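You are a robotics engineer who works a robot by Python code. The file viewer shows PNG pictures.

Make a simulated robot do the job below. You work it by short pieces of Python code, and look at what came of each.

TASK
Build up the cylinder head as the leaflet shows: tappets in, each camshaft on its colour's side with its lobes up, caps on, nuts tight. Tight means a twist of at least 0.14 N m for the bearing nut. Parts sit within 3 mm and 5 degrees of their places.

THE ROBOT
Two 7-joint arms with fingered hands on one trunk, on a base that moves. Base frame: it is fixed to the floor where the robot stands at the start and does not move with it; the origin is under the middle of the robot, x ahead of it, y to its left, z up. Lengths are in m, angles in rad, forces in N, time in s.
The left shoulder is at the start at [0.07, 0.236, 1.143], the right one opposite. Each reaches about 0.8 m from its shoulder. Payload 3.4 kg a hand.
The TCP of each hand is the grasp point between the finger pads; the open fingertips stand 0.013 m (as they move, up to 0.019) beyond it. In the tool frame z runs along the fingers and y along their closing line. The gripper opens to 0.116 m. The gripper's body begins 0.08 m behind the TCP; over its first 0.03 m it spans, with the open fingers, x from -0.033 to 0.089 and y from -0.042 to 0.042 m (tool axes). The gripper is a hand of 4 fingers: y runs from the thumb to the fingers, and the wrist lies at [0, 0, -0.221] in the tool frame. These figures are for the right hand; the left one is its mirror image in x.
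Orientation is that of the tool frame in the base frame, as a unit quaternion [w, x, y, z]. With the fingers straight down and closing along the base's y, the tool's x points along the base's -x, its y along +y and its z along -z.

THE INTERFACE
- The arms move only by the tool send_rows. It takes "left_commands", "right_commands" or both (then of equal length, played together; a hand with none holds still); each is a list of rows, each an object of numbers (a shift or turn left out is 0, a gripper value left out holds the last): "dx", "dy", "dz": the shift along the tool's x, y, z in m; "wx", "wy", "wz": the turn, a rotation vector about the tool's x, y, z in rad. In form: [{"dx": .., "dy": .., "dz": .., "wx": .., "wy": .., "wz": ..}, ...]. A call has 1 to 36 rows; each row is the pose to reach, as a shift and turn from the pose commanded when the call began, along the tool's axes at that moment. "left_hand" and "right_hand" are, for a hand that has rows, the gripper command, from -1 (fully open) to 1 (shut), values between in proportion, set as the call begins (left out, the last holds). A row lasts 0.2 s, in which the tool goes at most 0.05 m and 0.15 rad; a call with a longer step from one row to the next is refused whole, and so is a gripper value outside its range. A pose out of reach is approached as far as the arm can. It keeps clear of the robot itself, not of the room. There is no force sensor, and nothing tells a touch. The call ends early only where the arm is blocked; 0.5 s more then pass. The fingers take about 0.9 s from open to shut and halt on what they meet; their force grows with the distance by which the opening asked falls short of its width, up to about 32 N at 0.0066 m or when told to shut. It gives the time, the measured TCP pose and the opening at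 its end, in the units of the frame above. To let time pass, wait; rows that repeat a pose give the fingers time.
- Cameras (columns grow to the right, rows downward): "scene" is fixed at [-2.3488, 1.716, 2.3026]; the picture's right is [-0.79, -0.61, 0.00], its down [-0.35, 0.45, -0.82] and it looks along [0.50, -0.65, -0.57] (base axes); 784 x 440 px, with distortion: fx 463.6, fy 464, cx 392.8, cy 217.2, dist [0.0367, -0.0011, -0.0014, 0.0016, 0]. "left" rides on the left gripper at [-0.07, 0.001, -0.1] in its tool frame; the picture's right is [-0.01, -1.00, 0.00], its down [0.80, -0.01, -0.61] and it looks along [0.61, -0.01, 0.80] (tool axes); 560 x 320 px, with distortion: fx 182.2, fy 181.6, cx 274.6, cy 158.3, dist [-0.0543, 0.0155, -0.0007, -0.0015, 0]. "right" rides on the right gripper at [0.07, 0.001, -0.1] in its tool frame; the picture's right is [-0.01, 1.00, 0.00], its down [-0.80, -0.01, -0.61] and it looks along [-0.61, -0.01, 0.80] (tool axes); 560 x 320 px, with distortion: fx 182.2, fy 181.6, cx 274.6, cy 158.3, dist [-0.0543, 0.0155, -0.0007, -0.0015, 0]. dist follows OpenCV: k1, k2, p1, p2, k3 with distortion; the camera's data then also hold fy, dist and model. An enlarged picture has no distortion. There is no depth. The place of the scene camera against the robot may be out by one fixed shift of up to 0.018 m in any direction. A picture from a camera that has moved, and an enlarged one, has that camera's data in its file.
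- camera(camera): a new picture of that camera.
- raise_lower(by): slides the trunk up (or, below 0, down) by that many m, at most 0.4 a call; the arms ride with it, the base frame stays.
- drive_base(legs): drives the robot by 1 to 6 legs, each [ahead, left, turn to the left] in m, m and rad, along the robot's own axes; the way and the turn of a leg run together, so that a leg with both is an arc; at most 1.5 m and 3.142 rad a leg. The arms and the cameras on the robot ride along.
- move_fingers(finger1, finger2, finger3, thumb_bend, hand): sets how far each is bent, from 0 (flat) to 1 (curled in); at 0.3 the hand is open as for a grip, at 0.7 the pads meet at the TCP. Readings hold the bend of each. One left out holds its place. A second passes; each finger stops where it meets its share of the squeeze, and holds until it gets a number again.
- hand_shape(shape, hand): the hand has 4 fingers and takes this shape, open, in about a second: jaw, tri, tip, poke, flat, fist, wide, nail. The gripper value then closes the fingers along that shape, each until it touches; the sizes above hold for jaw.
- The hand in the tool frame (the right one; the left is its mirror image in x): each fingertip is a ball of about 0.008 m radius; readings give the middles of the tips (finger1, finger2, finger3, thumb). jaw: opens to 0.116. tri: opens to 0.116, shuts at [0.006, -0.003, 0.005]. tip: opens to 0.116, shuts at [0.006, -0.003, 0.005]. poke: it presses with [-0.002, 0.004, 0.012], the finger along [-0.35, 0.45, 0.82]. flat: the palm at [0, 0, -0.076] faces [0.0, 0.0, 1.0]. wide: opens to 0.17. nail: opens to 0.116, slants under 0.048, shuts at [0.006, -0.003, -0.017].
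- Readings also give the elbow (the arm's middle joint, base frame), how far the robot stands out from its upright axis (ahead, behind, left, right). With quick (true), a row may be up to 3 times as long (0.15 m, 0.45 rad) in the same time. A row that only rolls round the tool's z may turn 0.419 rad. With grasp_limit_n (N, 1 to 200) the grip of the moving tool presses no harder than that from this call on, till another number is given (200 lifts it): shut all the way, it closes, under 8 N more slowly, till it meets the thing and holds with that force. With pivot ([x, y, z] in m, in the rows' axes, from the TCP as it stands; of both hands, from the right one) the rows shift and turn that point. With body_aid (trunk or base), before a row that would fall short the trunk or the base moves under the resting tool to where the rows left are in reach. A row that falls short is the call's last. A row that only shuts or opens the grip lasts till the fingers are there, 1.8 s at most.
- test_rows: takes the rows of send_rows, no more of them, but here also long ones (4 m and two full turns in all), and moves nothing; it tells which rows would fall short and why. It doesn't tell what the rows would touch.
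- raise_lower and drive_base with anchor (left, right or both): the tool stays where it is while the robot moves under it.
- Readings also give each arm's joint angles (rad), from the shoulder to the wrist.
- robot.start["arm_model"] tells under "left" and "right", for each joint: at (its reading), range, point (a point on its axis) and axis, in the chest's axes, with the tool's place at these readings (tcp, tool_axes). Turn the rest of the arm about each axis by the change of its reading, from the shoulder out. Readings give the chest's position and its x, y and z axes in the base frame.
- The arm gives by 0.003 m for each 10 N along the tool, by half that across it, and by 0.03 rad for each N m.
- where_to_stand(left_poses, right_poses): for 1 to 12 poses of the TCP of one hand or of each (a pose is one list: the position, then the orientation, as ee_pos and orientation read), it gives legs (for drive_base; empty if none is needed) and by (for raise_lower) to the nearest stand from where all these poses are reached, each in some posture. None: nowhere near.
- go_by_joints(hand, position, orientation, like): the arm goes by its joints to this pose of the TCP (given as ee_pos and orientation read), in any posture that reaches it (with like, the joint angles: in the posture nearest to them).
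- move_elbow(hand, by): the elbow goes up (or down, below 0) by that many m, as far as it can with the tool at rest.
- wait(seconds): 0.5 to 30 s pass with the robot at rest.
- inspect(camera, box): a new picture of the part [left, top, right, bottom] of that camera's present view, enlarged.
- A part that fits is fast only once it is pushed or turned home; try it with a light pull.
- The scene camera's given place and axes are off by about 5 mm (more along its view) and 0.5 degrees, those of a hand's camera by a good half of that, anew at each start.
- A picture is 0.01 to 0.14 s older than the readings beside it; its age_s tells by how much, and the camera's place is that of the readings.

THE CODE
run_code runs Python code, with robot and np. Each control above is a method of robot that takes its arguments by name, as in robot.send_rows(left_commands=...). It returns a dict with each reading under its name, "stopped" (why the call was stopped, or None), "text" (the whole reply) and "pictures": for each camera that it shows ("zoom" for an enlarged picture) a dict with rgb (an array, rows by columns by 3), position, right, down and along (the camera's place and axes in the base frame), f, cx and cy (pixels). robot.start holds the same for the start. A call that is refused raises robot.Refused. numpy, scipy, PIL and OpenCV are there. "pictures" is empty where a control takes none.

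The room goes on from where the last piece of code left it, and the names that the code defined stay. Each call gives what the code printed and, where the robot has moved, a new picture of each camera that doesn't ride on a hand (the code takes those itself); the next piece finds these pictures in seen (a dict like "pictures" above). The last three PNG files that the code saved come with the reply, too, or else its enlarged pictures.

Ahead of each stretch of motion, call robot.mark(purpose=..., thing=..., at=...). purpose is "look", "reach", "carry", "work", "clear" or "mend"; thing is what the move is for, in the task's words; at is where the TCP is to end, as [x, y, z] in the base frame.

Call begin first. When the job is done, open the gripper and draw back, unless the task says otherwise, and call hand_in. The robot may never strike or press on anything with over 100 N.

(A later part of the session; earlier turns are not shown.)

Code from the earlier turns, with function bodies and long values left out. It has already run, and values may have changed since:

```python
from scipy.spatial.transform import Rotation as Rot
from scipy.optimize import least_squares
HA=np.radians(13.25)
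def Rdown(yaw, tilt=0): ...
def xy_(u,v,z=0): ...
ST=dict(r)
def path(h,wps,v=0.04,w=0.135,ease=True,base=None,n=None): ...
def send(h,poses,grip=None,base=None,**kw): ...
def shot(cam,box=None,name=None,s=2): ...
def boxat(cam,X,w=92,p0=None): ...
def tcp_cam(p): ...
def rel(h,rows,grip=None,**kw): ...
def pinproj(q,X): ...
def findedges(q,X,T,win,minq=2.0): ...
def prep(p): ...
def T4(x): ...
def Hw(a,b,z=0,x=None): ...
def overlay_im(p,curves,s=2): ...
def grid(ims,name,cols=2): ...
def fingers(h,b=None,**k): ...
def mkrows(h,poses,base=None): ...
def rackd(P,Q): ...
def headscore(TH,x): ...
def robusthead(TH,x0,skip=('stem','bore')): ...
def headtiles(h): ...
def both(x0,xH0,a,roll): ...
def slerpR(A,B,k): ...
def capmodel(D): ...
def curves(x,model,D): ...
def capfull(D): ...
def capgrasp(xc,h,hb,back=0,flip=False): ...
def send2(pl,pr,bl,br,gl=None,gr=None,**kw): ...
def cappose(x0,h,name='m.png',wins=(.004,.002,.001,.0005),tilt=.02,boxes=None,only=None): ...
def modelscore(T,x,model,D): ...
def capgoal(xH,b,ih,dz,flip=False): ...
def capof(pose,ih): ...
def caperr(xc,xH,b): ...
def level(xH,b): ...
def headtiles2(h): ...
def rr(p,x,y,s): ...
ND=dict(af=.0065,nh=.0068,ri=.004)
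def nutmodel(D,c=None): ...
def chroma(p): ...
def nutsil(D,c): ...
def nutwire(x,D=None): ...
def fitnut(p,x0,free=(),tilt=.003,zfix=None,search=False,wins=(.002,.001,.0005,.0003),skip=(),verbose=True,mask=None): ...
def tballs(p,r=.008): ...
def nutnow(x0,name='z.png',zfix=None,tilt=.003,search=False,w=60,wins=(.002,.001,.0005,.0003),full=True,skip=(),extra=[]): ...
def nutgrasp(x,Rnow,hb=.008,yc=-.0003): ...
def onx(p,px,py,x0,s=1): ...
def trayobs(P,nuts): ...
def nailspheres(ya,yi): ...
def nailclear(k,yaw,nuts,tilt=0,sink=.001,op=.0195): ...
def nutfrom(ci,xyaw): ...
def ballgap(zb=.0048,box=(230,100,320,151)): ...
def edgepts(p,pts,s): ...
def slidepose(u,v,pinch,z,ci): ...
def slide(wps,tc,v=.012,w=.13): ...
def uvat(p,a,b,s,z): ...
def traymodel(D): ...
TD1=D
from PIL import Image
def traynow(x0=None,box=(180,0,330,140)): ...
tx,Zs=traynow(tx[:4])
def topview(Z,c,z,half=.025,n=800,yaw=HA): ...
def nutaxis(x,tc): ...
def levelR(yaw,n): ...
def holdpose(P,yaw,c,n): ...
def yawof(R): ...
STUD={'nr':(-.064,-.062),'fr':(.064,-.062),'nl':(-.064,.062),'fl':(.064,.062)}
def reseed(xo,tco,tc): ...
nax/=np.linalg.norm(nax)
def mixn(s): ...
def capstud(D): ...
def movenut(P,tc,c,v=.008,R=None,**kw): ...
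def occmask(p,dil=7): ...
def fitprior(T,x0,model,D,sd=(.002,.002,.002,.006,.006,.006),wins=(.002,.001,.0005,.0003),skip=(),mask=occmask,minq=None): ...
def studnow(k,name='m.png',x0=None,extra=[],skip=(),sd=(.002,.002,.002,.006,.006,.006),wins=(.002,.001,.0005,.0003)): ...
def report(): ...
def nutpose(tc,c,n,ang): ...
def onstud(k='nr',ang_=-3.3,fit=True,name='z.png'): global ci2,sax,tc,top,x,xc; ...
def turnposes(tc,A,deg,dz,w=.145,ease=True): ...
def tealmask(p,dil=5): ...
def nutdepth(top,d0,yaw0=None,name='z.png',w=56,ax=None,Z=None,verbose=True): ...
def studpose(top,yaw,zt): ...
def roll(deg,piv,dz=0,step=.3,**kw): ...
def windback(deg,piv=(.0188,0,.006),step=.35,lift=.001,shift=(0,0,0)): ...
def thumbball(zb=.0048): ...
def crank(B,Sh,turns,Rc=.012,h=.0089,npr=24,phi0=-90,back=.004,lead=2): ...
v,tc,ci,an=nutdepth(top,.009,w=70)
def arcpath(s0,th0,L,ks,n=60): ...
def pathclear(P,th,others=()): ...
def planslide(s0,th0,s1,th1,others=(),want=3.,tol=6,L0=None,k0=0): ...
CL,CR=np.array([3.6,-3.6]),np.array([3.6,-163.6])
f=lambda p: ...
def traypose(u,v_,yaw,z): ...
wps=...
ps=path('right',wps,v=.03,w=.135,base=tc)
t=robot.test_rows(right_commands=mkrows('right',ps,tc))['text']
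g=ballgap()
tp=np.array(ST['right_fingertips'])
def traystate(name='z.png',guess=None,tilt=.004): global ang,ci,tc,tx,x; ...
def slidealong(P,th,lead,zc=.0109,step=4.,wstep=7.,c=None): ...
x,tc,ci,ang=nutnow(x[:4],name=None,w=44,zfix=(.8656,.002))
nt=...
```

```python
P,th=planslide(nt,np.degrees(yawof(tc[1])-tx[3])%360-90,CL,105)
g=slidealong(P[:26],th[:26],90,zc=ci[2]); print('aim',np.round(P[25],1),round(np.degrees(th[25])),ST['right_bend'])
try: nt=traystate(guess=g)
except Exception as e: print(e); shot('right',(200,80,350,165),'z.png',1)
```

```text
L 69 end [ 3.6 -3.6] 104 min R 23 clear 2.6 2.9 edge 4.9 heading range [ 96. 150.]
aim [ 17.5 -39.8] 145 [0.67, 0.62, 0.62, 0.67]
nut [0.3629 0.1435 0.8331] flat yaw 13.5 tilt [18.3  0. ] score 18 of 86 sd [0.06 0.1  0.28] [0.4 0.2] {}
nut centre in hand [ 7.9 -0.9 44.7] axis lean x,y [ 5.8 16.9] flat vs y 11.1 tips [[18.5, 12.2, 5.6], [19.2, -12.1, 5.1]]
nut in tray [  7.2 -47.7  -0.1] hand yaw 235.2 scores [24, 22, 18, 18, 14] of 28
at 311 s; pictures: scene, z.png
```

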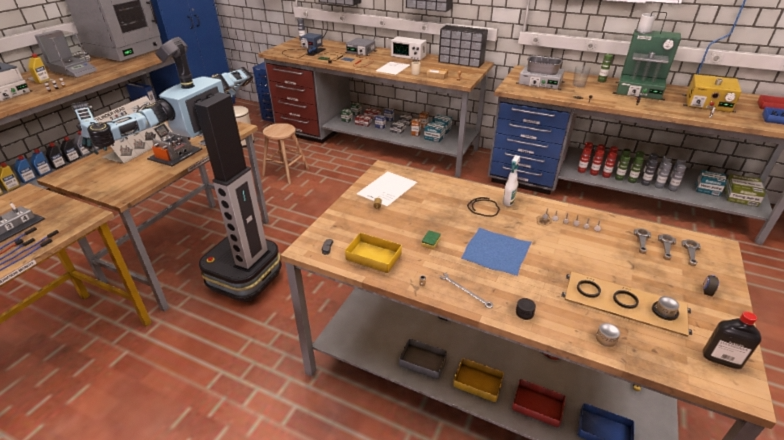

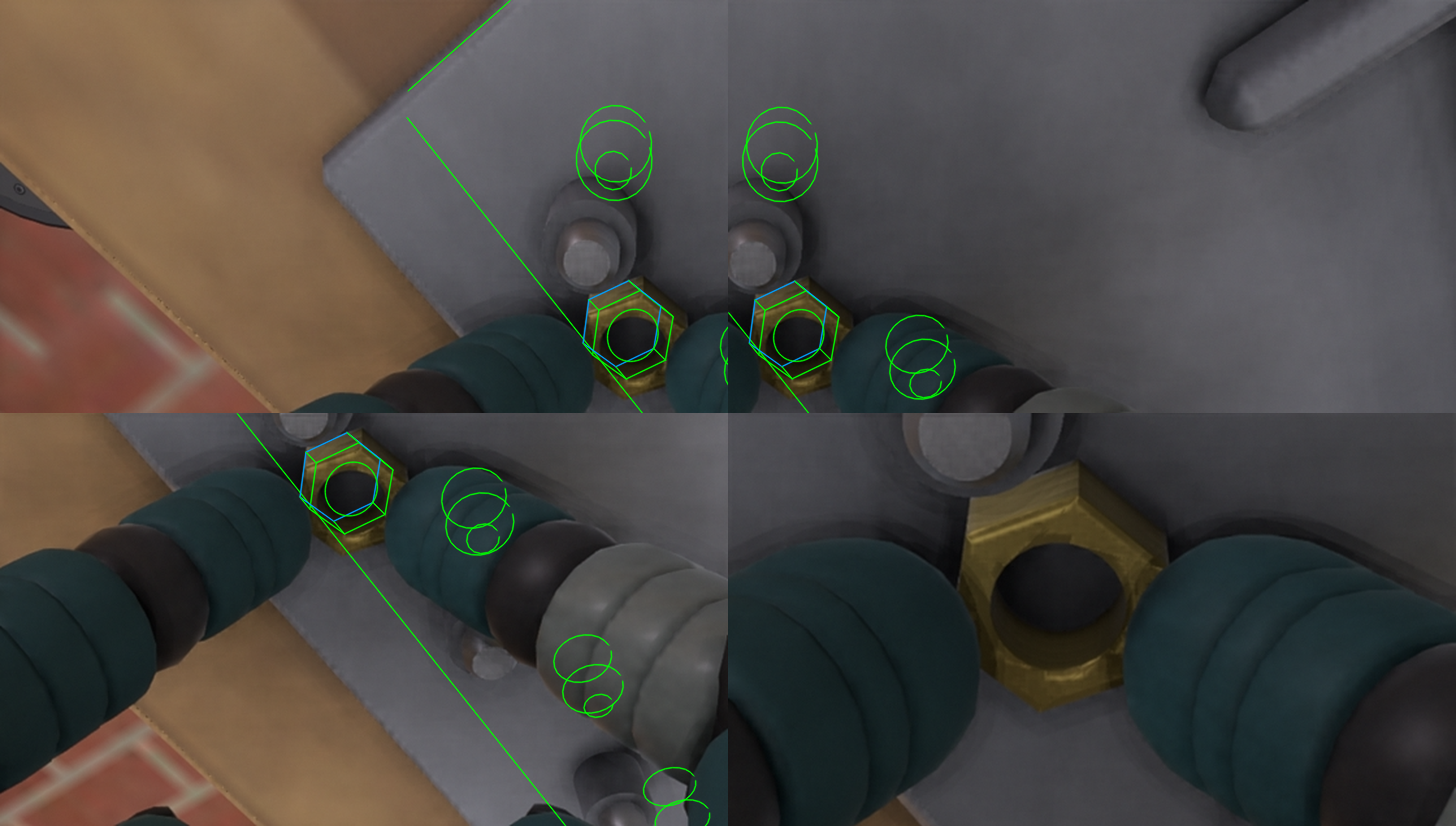

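```python
def nutfit2(c0,ang0=0,sdz=.0003,sdt=.004,Z=None,dxs=(-.003,0,.003),das=(-20,0,20),n0=None,w=52,dys=(0,)):
    "nut near hand-frame place c0; level unless n0 is given"
    p0=shot('right'); tc=tcp_cam(p0); Z=shot('right',boxat('right',tc[0]+tc[1]@c0,w=w,p0=p0)); qc=prep(chroma(Z)); m=tealmask(Z); res=[]; sd=np.array([.004,.004,sdz,.5,sdt,sdt])
    n0=tc[1].T@xy_(np.radians(.3),np.radians(.2),1) if n0 is None else n0; n0=n0/np.linalg.norm(n0)
    for dx in dxs:
      for dy in dys:
        for da in das:
            x0=nutpose(tc,np.array(c0)+[dx,dy,0],n0,ang0+da); v=x0.copy()
            try:
                for win in (.0016,.0008,.0004,.0003):
                    R,t=T4(v); M=nutsil(ND,R.T@(qc['position']-t)); X=np.vstack([a[0] for a in M.values()]); T=np.vstack([a[1] for a in M.values()])
                    e=[a for a in findedges(qc,X@R.T+t,T@R.T,win,minq=5) if not m[int(a[1][1]),int(a[1][0])]]; idx,uv,n=[np.array([a[i] for a in e]) for i in range(3)]
                    def f(v): R,t=T4(v); return ((pinproj(qc,X[idx]@R.T+t)[0]-uv)*n).sum(1)/.7
                    cc=max(1.5,win/.0002)
                    def g(v): r=f(v); return np.r_[np.sign(r)*cc*np.sqrt(np.log1p((r/cc)**2)),(v-x0)/sd*3]
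                    v=least_squares(g,v,x_scale=[.001]*3+[.1]*3).x
                res.append((float(np.exp(-(f(v)/2)**2).sum()),v))
            except Exception as ex: pass
    res.sort(key=lambda a:-a[0]); sc,v=res[0]; R,t=T4(v); c=tc[1].T@(t+R[:,2]*ND['nh']/2-tc[0]); n=tc[1].T@R[:,2]; f_=tc[1].T@R[:,0]; an=(np.degrees(np.arctan2(f_[1],f_[0]))-90+30)%60-30
    print('nut in hand',np.round(c*1000,1),'lean',np.round(np.degrees(n[:2]),1),'flat vs y',round(an,1),'scores',[round(r[0]) for r in res[:4]]); return v,tc,c,an,n,Z
TX0=np.r_[xy_(.354,.1912,.866),np.radians(12.95),0,0]
def traystate(name='z.png',c0=None,ang0=0):
    global x,tc,ci,ang,tx
    x,tc,ci,ang,_,Z=nutfit2(np.array([.0186,0,.0107]) if c0 is None else c0,ang0,sdz=.0004)
    T=[shot('right',b) for b in((150,50,290,130),(260,50,400,130),(205,100,345,180))]; res=[]
    for d in ((0,0,0),(.002,0,0),(-.002,0,0),(0,.002,0),(0,-.002,0)):
        try: res.append(fitprior(T,np.r_[TX0[:2]+d[:2],x[2],TX0[3:]],traymodel,TD1,sd=(.002,.002,.0002,.004,.004,.004),minq=1.2))
        except Exception as e: pass
    res.sort(key=lambda r:-r[1]); tx=res[0][0]; Rt,tt=T4(tx); nt=Rt.T@(x[:3]-tt)*1000
    print('nut in tray',np.round(nt,1),'hand yaw',round(np.degrees(yawof(tc[1])-tx[3])%360,1),'scores',[round(r[1]) for r in res],'of',res[0][2])
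    if name: grid([overlay_im(p,curves(tx,traymodel,TD1)+nutwire(x),1.3) for p in T]+[overlay_im(Z,nutwire(x),1.3)],name)
    return nt[:2]
nt=traystate()
```

```text
nut in hand [21.   0.5 11. ] lean [0.3 0.1] flat vs y 9.1 scores [33, 33, 33, 16]
nut in tray [ 19.5 -38.3   0.1] hand yaw 235.1 scores [131, 131, 90, 90, 39] of 168
at 311 s; pictures: z.png
```

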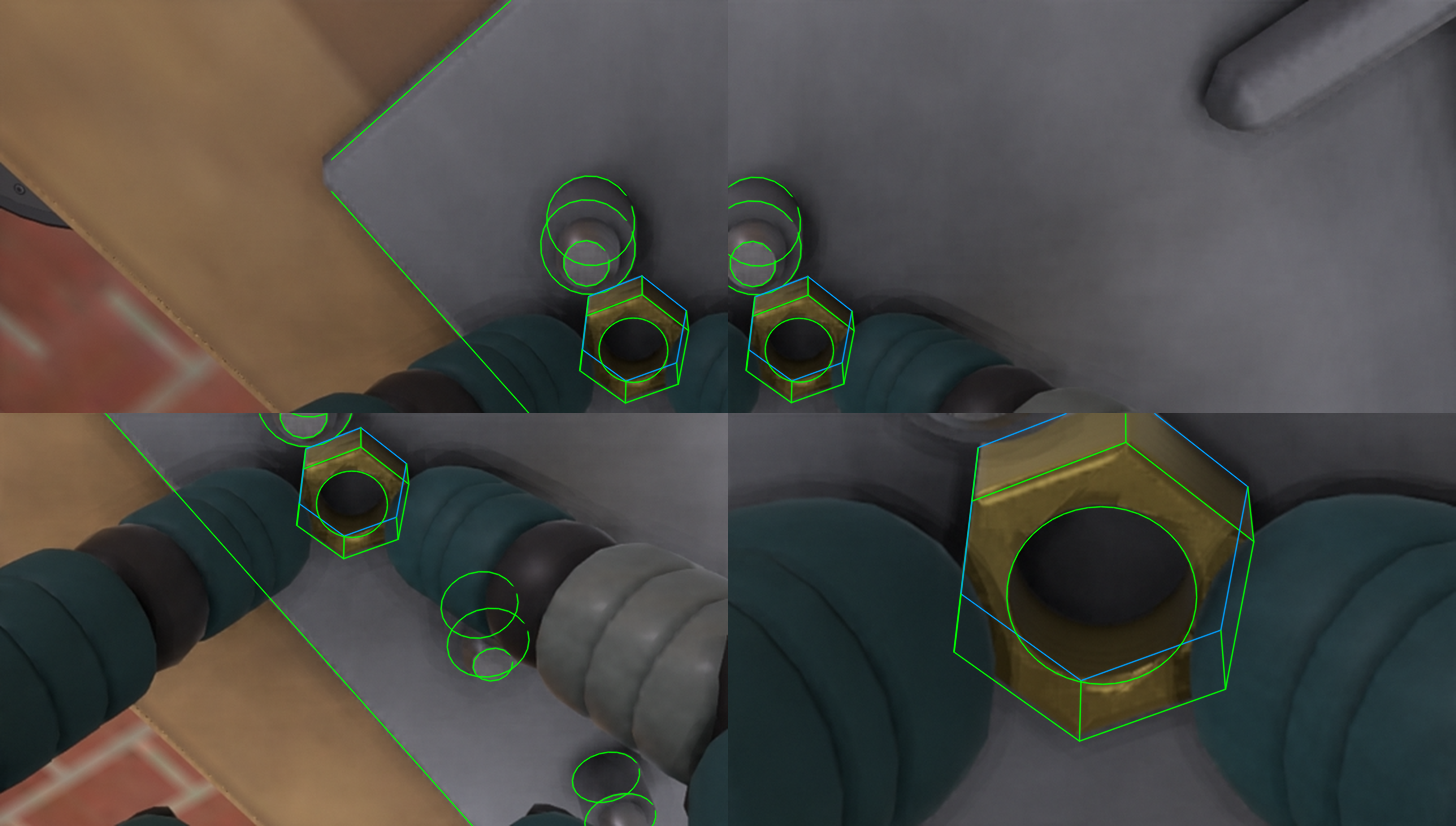

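```python
P,th=planslide(nt,141,CL,105,want=2.2)
k=26; th2=th[:k].copy(); h0=yawof(tc[1])-tx[3]-np.pi/2; h0=np.radians(np.degrees(h0)%360); s=np.linspace(0,1,k); th2=th[:k]+(h0-th[0])*(1-s)**2-np.radians(6)*s
print(np.round(P[:k:5],1),np.round(np.degrees(th[:k:5])),np.round(np.degrees(th2[::5])))
g=slidealong(P[:k],th2,90,zc=ci[2]-.0002,step=3.,wstep=6); print('aim',np.round(P[k-1],1),ST['right_bend'])
nt=traystate()
```

```text
L 41 end [ 3.6 -3.6] 104 min R 14 clear 1.4 1.7 edge 4.4 heading range [ 92. 150.]
[[ 19.5 -38.3]
 [ 16.7 -36.4]
 [ 13.7 -34.7]
 [ 11.  -32.7]
 [  8.6 -30.2]
 [  6.9 -27.2]] [141. 150. 148. 139. 127. 114.] [145. 151. 147. 136. 122. 108.]
aim [  6.9 -27.2] [0.67, 0.62, 0.62, 0.67]
nut in hand [19.8 -0.1 11.2] lean [0.9 0. ] flat vs y -11.4 scores [34, 34, 34, 34]
nut in tray [  6.7 -26.7   0.1] hand yaw 197.7 scores [189, 188, 187, 52, 37] of 217
at 313 s; pictures: scene, z.png
```

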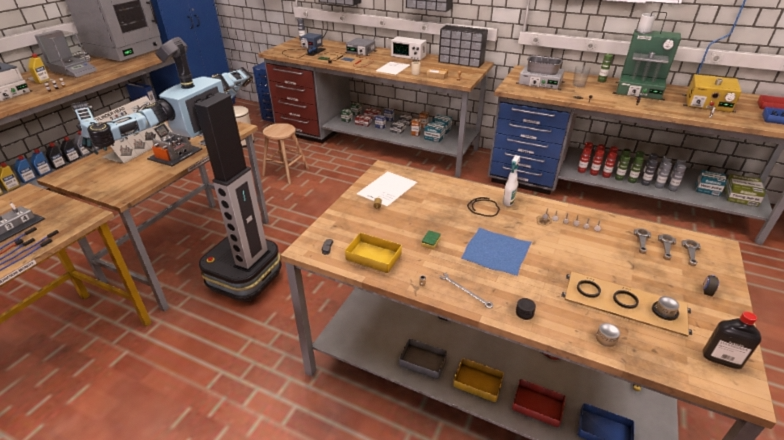

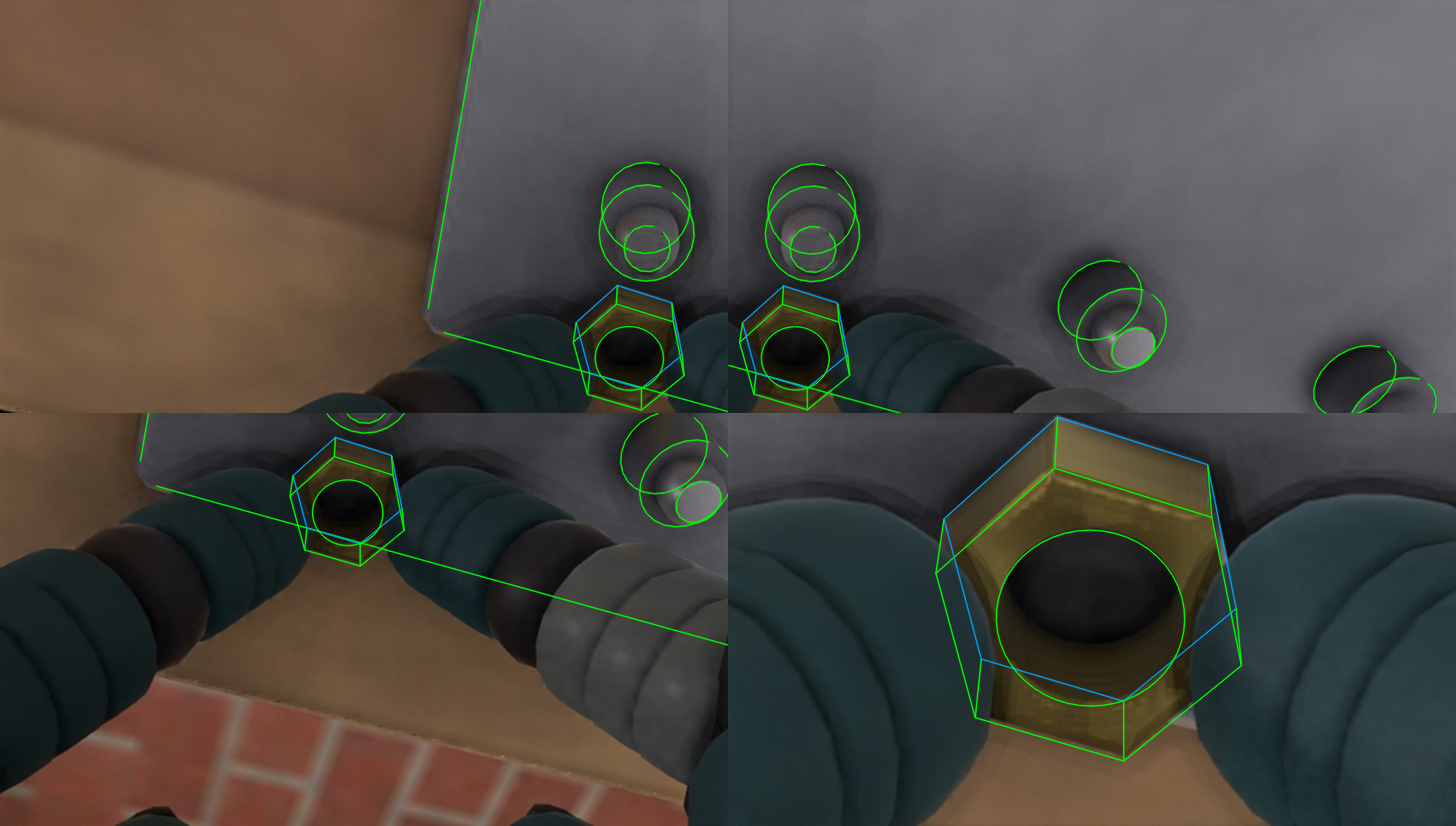

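```python
s=np.linspace(0,1,30); P=np.c_[np.interp(s,[0,.25,1],[nt[0],6.0,5.0]),nt[1]+s*(-12.5-nt[1])]; th2=np.radians(np.interp(s,[0,.3,1],[107.7,94,96]))
g=slidealong(P,th2,90,zc=ci[2]-.0003,step=3.,wstep=6,c=np.array([.0192,0,0])); print('aim',np.round(P[-1],1),ST['right_bend'])
nt=traystate()
```

```text
aim [  5.  -12.5] [0.67, 0.62, 0.62, 0.67]
nut in hand [19.4  0.3 10.9] lean [0.2 0.1] flat vs y -7.2 scores [42, 40, 17, 9]
nut in tray [  5.4 -12.3  -0.3] hand yaw 185.8 scores [100, 98, 68, 35, 20] of 126
at 315 s; pictures: scene, z.png
```

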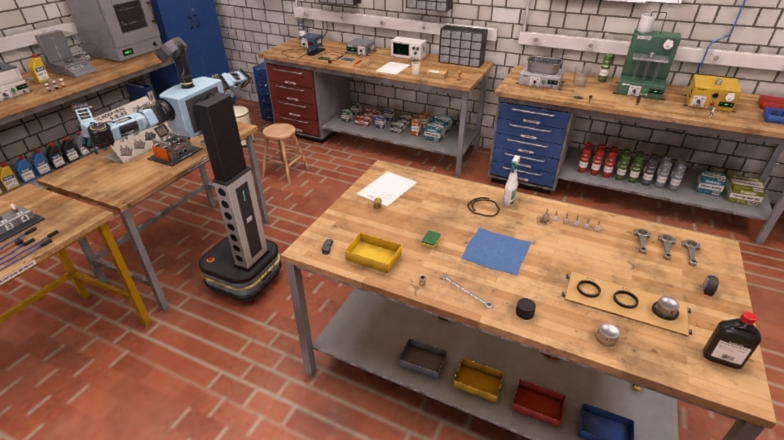

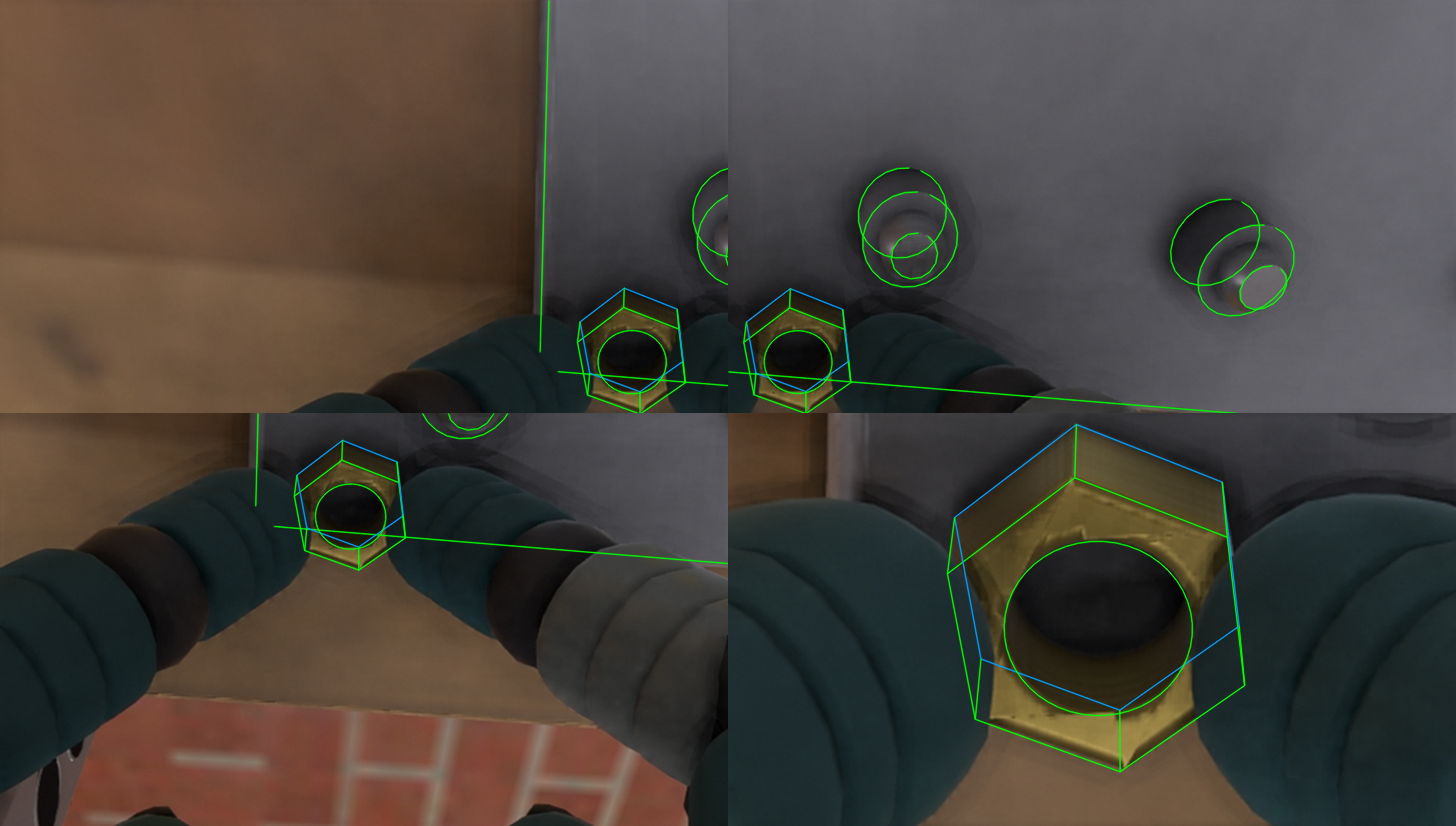

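```python
s=np.linspace(0,1,30); P=nt+s[:,None]*(np.array([3.5,-3.5])-nt); th2=np.radians(np.interp(s,[0,.4,1],[95.8,103,104]))
g=slidealong(P,th2,90,zc=ci[2],step=3.,wstep=6,c=np.array([.0192,ci[1],0])); print('aim',np.round(P[-1],1),ST['right_bend'])
nt=traystate(name=None)
Z=shot('right',(220,60,360,150)); Image.fromarray(topview(Z,x[:3],x[2],half=.035,n=910)).save('t.png')
```

```text
aim [ 3.5 -3.5] [0.67, 0.62, 0.62, 0.67]
nut in hand [19.5  0.3 11.1] lean [ 0.5 -0.2] flat vs y -3.7 scores [39, 38, 38, 38]
nut in tray [ 3.9 -4.  -0.6] hand yaw 194.0 scores [93, 93, 58, 41, 30] of 123
at 316 s; pictures: scene, t.png
```

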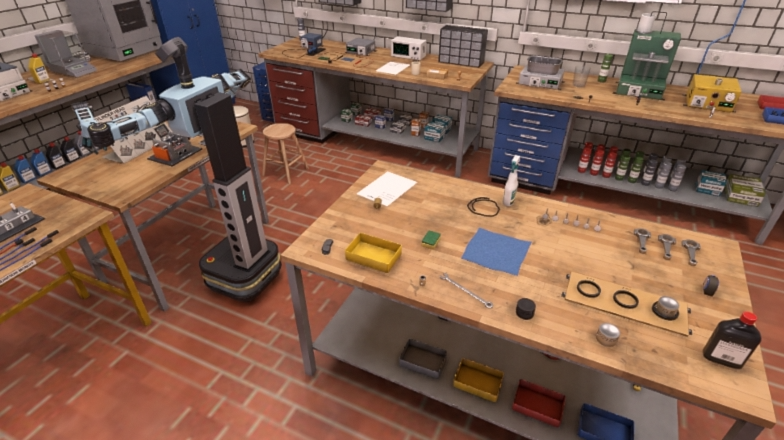

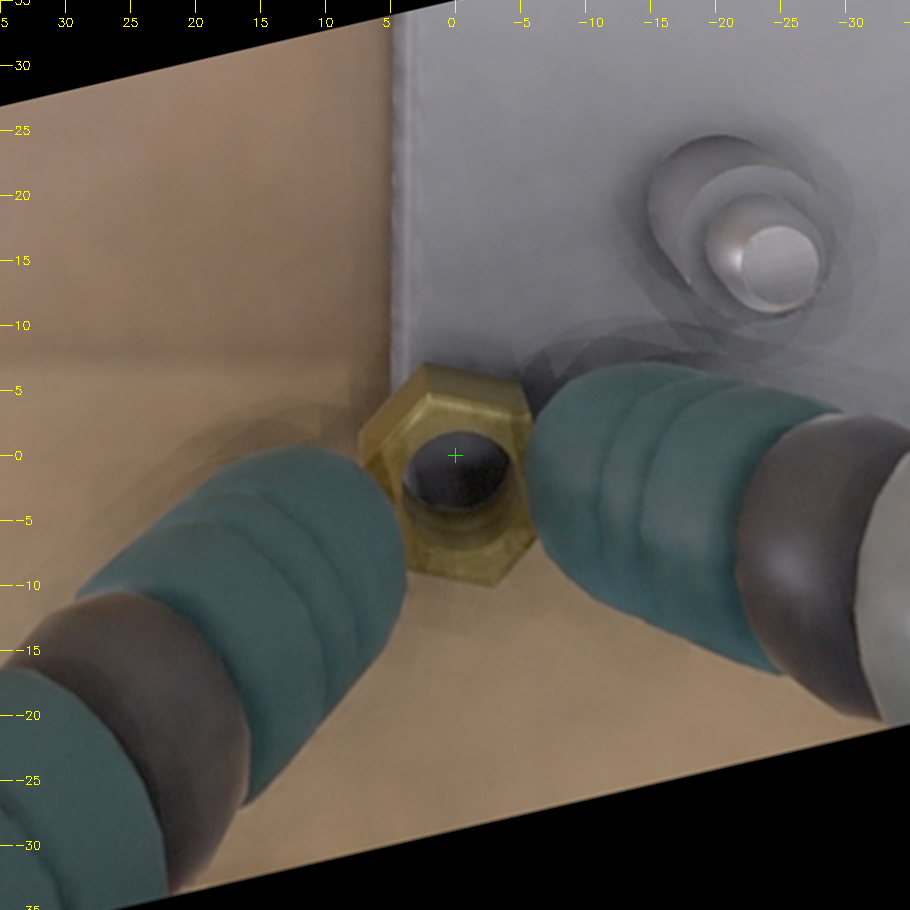

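```python
d=tc[1].T@xy_(-.001,.0011,0)
robot.mark(purpose='carry',thing='bearing nut',at=[float(a) for a in tc[0]+tc[1]@d])
rel('right',[(d[0],d[1],0,0,0,0)])
nt=traystate(name=None)
def cornerturn(yaw1,zt=.0088):
    global x,tc,ci,ang
    N=tc[0]+tc[1]@ci; y0=np.degrees(yawof(tc[1])-HA); y1=y0+(yaw1-y0+180)%360-180; wps=[]
    for s in (.25,.5,.75,1):
        R=Rdown(HA+np.radians(y0+(y1-y0)*s)); c=np.array([.0187,0,ci[2]+.0004 if s<1 else zt]); wps.append((N-R@c,R))
    ps=path('right',wps,v=.012,w=.14,base=tc); t=robot.test_rows(right_commands=mkrows('right',ps,tc))['text']
    if not t.startswith('every'): print(t); return
    robot.mark(purpose='reach',thing='bearing nut',at=[float(a) for a in wps[-1][0]])
    fingers('right',finger1=.636,thumb_bend=.636); send('right',ps,base=tc)
    x,tc,ci,ang,_,Z=nutfit2(np.array([.0187,0,zt]),0,sdz=.002,dys=(-.002,0,.002),dxs=(-.002,0,.002),das=(-12,12)); ballgap()
    W=shot('right',(200,60,340,150)); grid([overlay_im(Z,nutwire(x),1.4),topview(W,x[:3],x[2],half=.03,n=720)[136:584]],'z.png')
cornerturn(136)
```

```text
nut in hand [19.4  0.3 11. ] lean [ 0.5 -0.1] flat vs y -3.9 scores [37, 37, 37, 36]
nut in tray [ 3.1 -2.5 -0.7] hand yaw 193.9 scores [85, 84, 48, 41, 25] of 117
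right [0.63, 0.62, 0.62, 0.63] [[0.0191, 0.0172, 0.0049], [-0.0195, 0.0237, -0.0176], [-0.0192, -0.0252, -0.0165], [0.0192, -0.0177, 0.0054]] 0.0211 318.1
nut in hand [18.4 -0.4  9.9] lean [ 0.  -0.3] flat vs y -1.2 scores [48, 48, 48, 48]
pads: thumb edge [ 18.4 -10.5] finger edge [18.5 10.5] gap 21.0 mid y -0.0
at 321 s; pictures: scene, z.png
```

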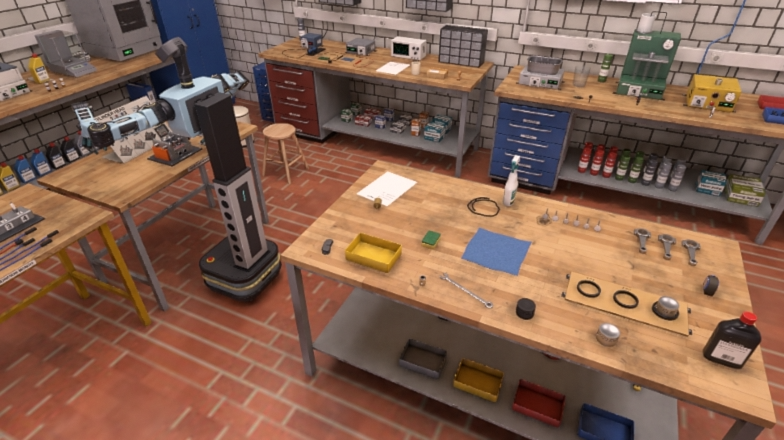

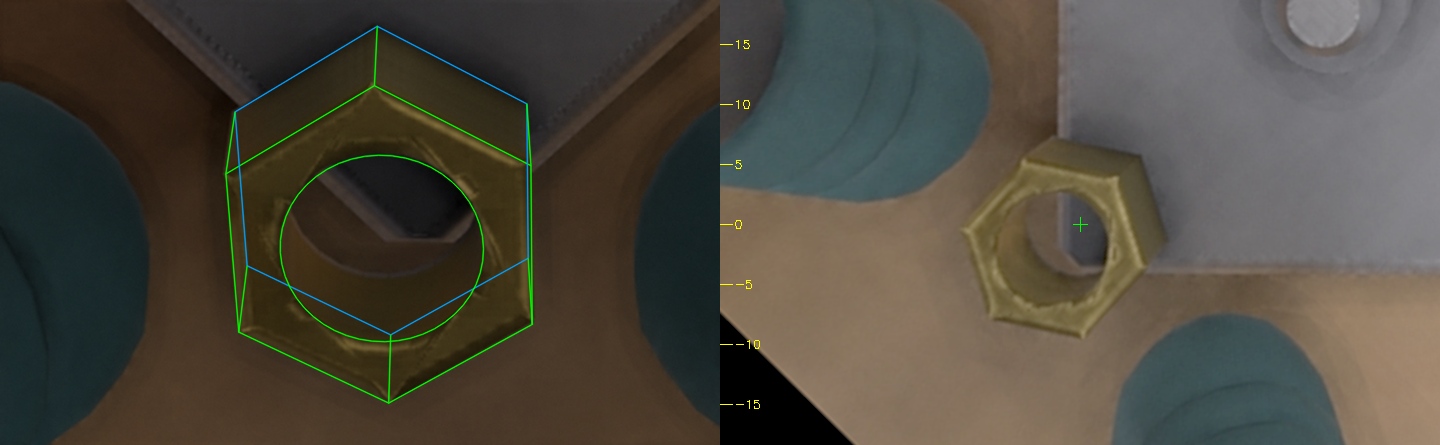

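```python
def lowerclose(dyaw=0,zt=.0063,b=.685,lim=8):
    global x,tc,ci,ang,nax
    N=tc[0]+tc[1]@ci; R=Rot.from_euler('z',np.radians(dyaw)).as_matrix()@tc[1]; tg=(N-R@[.0186,0,zt],R)
    robot.mark(purpose='reach',thing='bearing nut',at=[float(a) for a in tg[0]])
    send('right',path('right',[tg],v=.003,base=tc),base=tc,grasp_limit_n=lim)
    x,tc,ci,ang,nax,Z=nutfit2(np.array([.0186,0,zt]),ang+dyaw,sdz=.002,dxs=(0,),das=(0,))
    if not(.0050<ci[2]<.0071 and abs(ci[0]-.0186)<.0012 and abs(ci[1])<.0012): Image.fromarray(overlay_im(Z,nutwire(x),1.6)).save('z.png'); return False
    fingers('right',finger1=b,thumb_bend=b); g=ballgap()
    x,tc,ci,ang,nax,Z=nutfit2(np.array([ci[0],g[:,1].mean()/1000,ci[2]]),0,sdz=.0007,sdt=.08,dxs=(0,),das=(-6,0,6)); Image.fromarray(overlay_im(Z,nutwire(x),1.6)).save('z.png'); return True
print(lowerclose(-3))
```

```text
nut in hand [19.   0.   6.1] lean [ 0.2 -0.4] flat vs y -4.0 scores [47]
right [0.65, 0.62, 0.62, 0.67] [[0.0182, 0.0151, 0.0054], [-0.0195, 0.0237, -0.0176], [-0.0192, -0.0252, -0.0165], [0.0182, -0.0116, 0.0041]] 0.0106 323.1
pads: thumb edge [17.4 -3.4] finger edge [17.9  7.1] gap 10.5 mid y 1.9
nut in hand [18.6  1.7  5.9] lean [0.9 3. ] flat vs y -2.3 scores [50, 50, 50]
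True
at 323 s; pictures: scene, z.png
```

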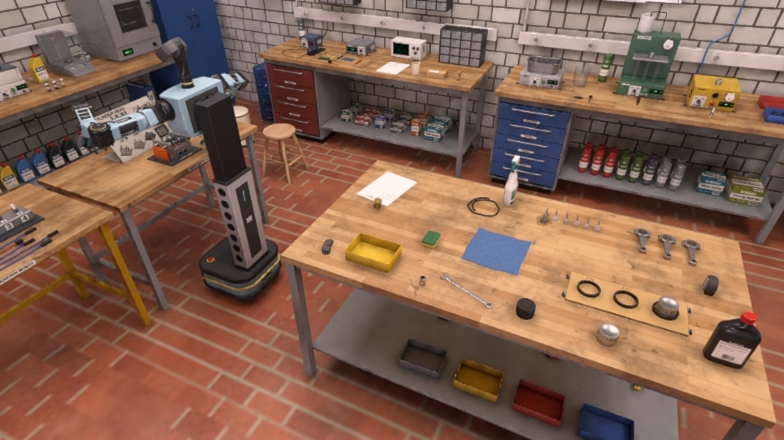

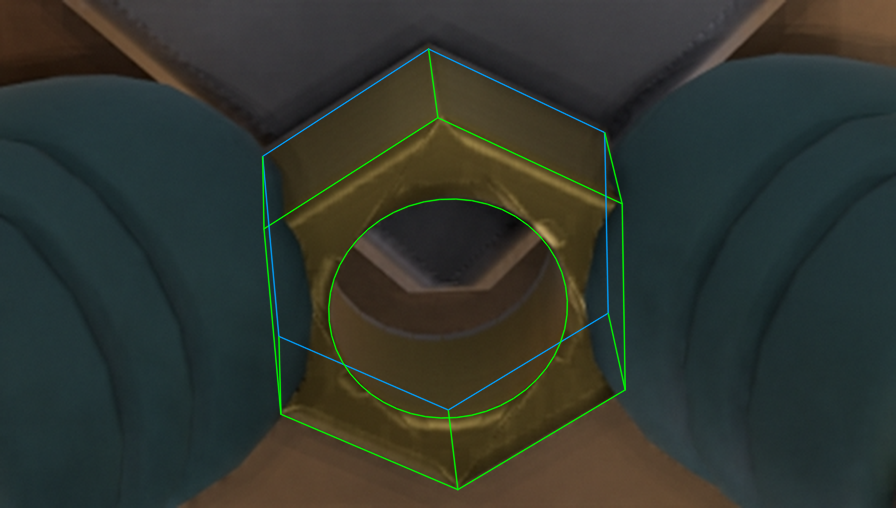

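```python
def nutcheck(name='z.png',sdz=.0003):
    global x,tc,ci,ang,nax
    x,tc,ci,ang,nax,Z=nutfit2(ci,ang,sdz=sdz,sdt=.1,dxs=(0,),das=(-5,0,5),n0=nax)
    if name: Image.fromarray(overlay_im(Z,nutwire(x),1.4)).save(name)
def carry(k,via,yaw1,hov=.017):
    S=Hw(*STUD[k],.0565); y0=yawof(tc[1]); y0=HA+np.radians(np.degrees(y0-HA)%360); dy=HA+np.radians(yaw1)-y0; pts=[xy_(*p) for p in via]+[S+[0,0,hov+.00325]]
    L=np.cumsum(np.linalg.norm(np.diff(np.array([tc[0]+tc[1]@ci]+pts),axis=0),axis=1)); L/=L[-1]
    def mx(s): n=np.array([0,0,-1.])*(1-s)+nax*s; return n/np.linalg.norm(n)
    wps=[holdpose(p,y0+dy*s,ci,mx(s)) for p,s in zip(pts,L)]; ps=path('right',wps,v=.03,w=.145,base=tc)
    t=robot.test_rows(right_commands=mkrows('right',ps,tc))['text']; print(len(ps),t[:250])
    if not t.startswith('every'): return False
    robot.mark(purpose='carry',thing='bearing nut',at=[float(a) for a in wps[-1][0]])
    send('right',ps,base=tc); print(ST['stopped'],ST['right_joint angles'],ST['right_bend']); return True
robot.mark(purpose='carry',thing='bearing nut',at=[float(a) for a in tc[0]+[0,0,.02]])
rel('right',[(0,0,-.003,0,0,0),(0,0,-.01,0,0,0),(0,0,-.02,0,0,0)])
c_=ci.copy(); nutcheck('a.png',sdz=.0006)
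if np.linalg.norm(ci-c_)<.002 and carry('fl',[(.385,.21,.96),(.425,.26,1.022),(.5,.345,1.04),(.565,.41,1.03)],320):
    nutcheck(); xc,top,sax,tc=studnow('fl',wins=(.003,.002,.001,.0005,.0003)); report()
```

```text
nut in hand [18.5  2.1  6. ] lean [1.4 4. ] flat vs y -2.0 scores [53, 53, 53]
24 every row is in reach
right fingertips at the last pose, as now bent (base frame): [[0.474, 0.562, 1.011], [0.512, 0.551, 1.034], [0.49, 0.507, 1.03], [0.463, 0.539, 1.011]]
None [1.408, 0.361, -1.627, 1.358, -1.686, 1.356, -3.002] [0.65, 0.62, 0.62, 0.68]
nut in hand [18.6  2.1  6. ] lean [1.4 4.4] flat vs y -1.2 scores [43, 43, 43]
cap [0.5183 0.4298 0.957 ] [12.91  0.61  0.04] scores [68, 68, 68, 68, 68, 68, 67] of 87 stud top [0.5823 0.4291 0.9889] in hand [19.2 -0.1 27.1]
nut - stud top (u,v,z) mm [ 1.25 -0.15 21.15] nut axis [0.12 0.31] stud axis [ 0.04 -0.61]
at 330 s; pictures: scene, a.png, z.png, m.png
```

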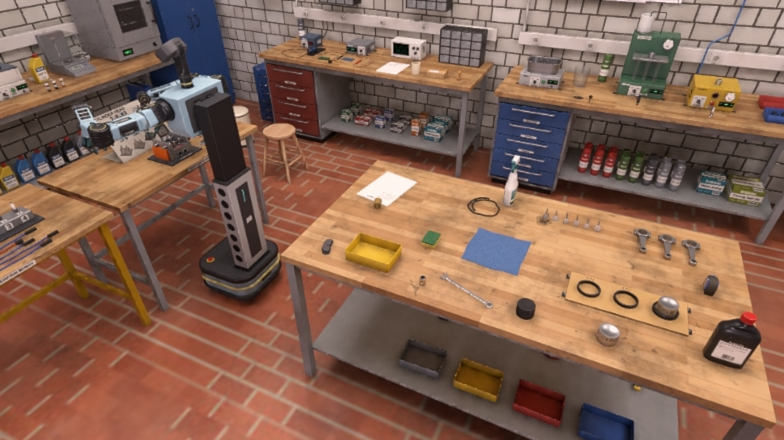

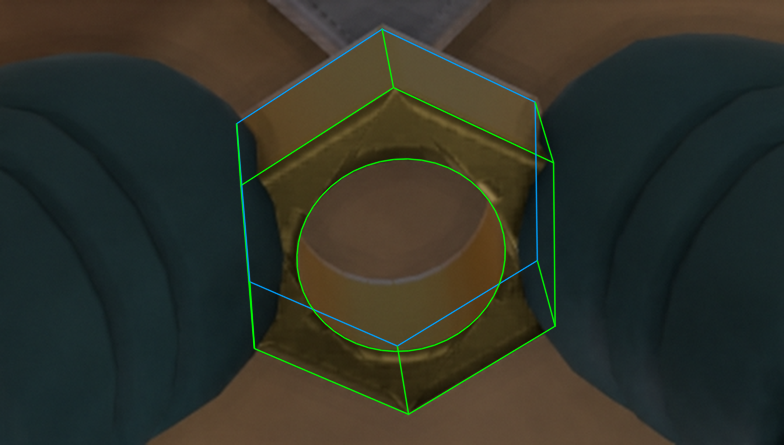

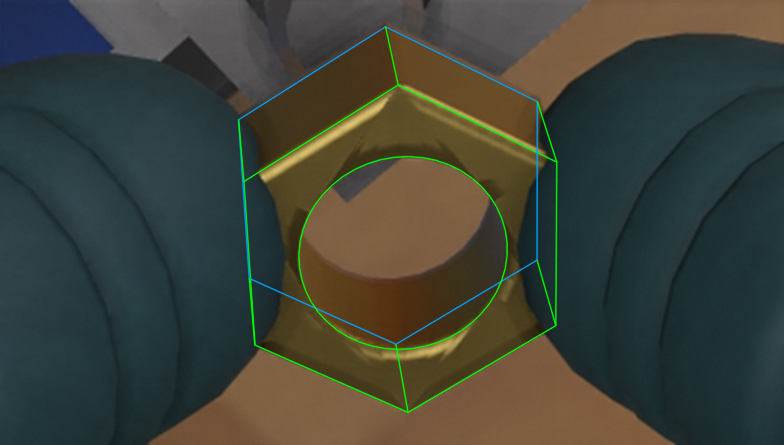

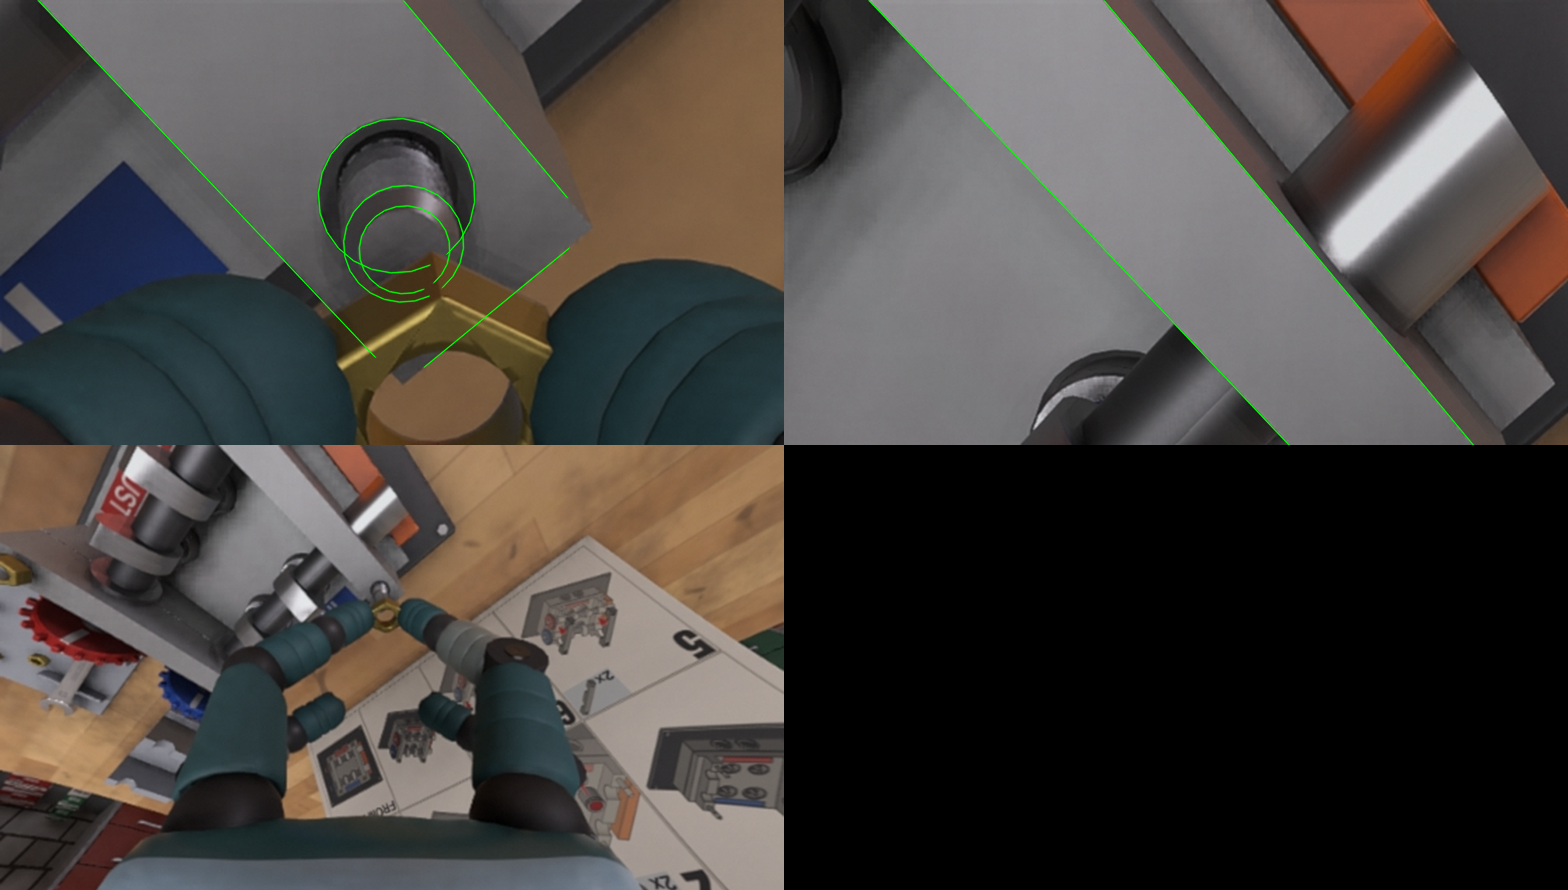

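```python
def approach(k,gap,dyaw=0,v_=.008):
    global xc,top,sax,tc
    R=Rot.from_euler('z',np.radians(dyaw)).as_matrix()@tc[1]; P=top+[0,0,.00325+gap]
    robot.mark(purpose='carry',thing='bearing nut',at=[float(a) for a in P-R@ci])
    movenut(P,tc,ci,v=v_,R=R); xc,top,sax,tc=studnow(k,x0=xc); report()
approach('fl',.002,-4)
```

```text
cap [0.5176 0.4295 0.956 ] [12.87  0.99 -0.06] scores [58, 58, 58, 58, 58, 49, 40] of 68 stud top [0.5815 0.4285 0.988 ] in hand [17.8  2.3 11.5]
nut - stud top (u,v,z) mm [-0.95  0.06  5.51] nut axis [0.37 0.15] stud axis [-0.07 -0.99]
at 331 s; pictures: scene, m.png
```

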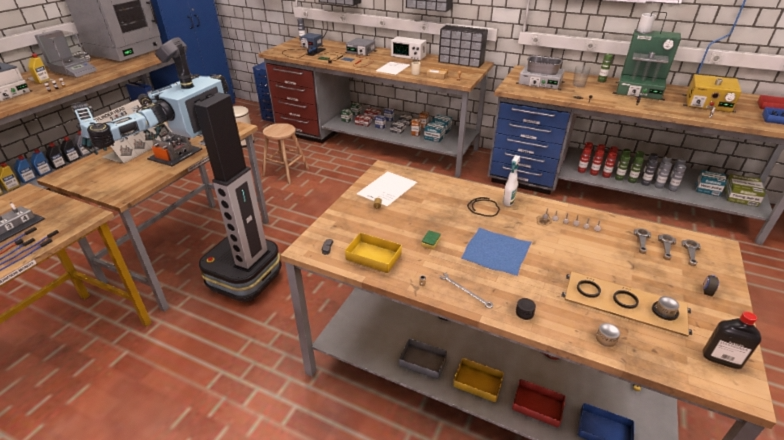

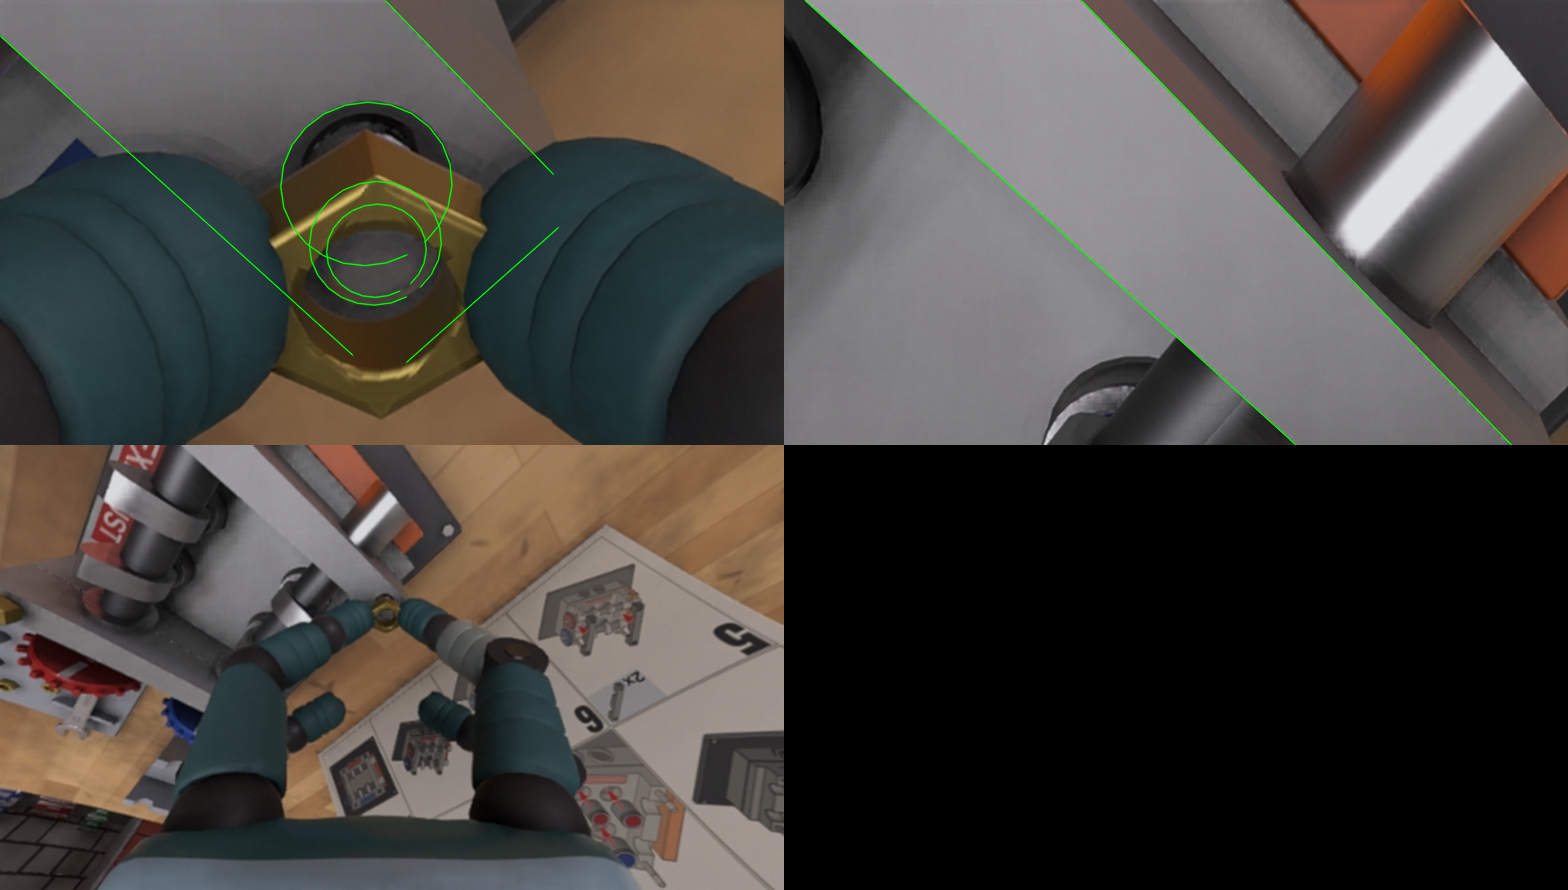

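```python
def seton(k,depth=.0047,gain=.6):
    global xc,top,sax,tc,v,ci,an
    N=tc[0]+tc[1]@ci; e=(top-N)*[gain,gain,0]; dz=top[2]+.00325-depth-N[2]
    ps=[(tc[0]+e+[0,0,dz*s],tc[1]) for s in (.15,.4,.7,1)]
    robot.mark(purpose='carry',thing='bearing nut',at=[float(a) for a in ps[-1][0]])
    send('right',ps,base=tc); print(ST['stopped'],ST['right_bend'],ST['right_fingertips'][0],ST['right_fingertips'][3])
    xc,top,sax,tc=studnow(k,x0=xc,name=None); report()
    v,tc,c2,an=nutdepth(top,depth,ax=xy_(0,0,1))
seton('fl')
```

```text
None [0.65, 0.62, 0.62, 0.68] [0.0182, 0.0151, 0.0054] [0.0187, -0.0096, 0.0043]
cap [0.5175 0.4305 0.9568] [12.88  1.13 -0.1 ] scores [49, 49, 49, 49, 49, 49, 5] of 54 stud top [0.5814 0.4295 0.9889] in hand [19.2  2.1  4.1]
nut - stud top (u,v,z) mm [ 0.47 -0.27 -1.92] nut axis [0.36 0.14] stud axis [-0.11 -1.13]
depth mm 3.98 flat yaw 47.8 flat vs y -1.6 score 73 [np.float64(3.98), np.float64(3.98), np.float64(3.98), np.float64(3.98)] nut in hand [18.5  2.1  5.8] top [0.582  0.4291 0.9878]
at 333 s; pictures: scene, z.png
```

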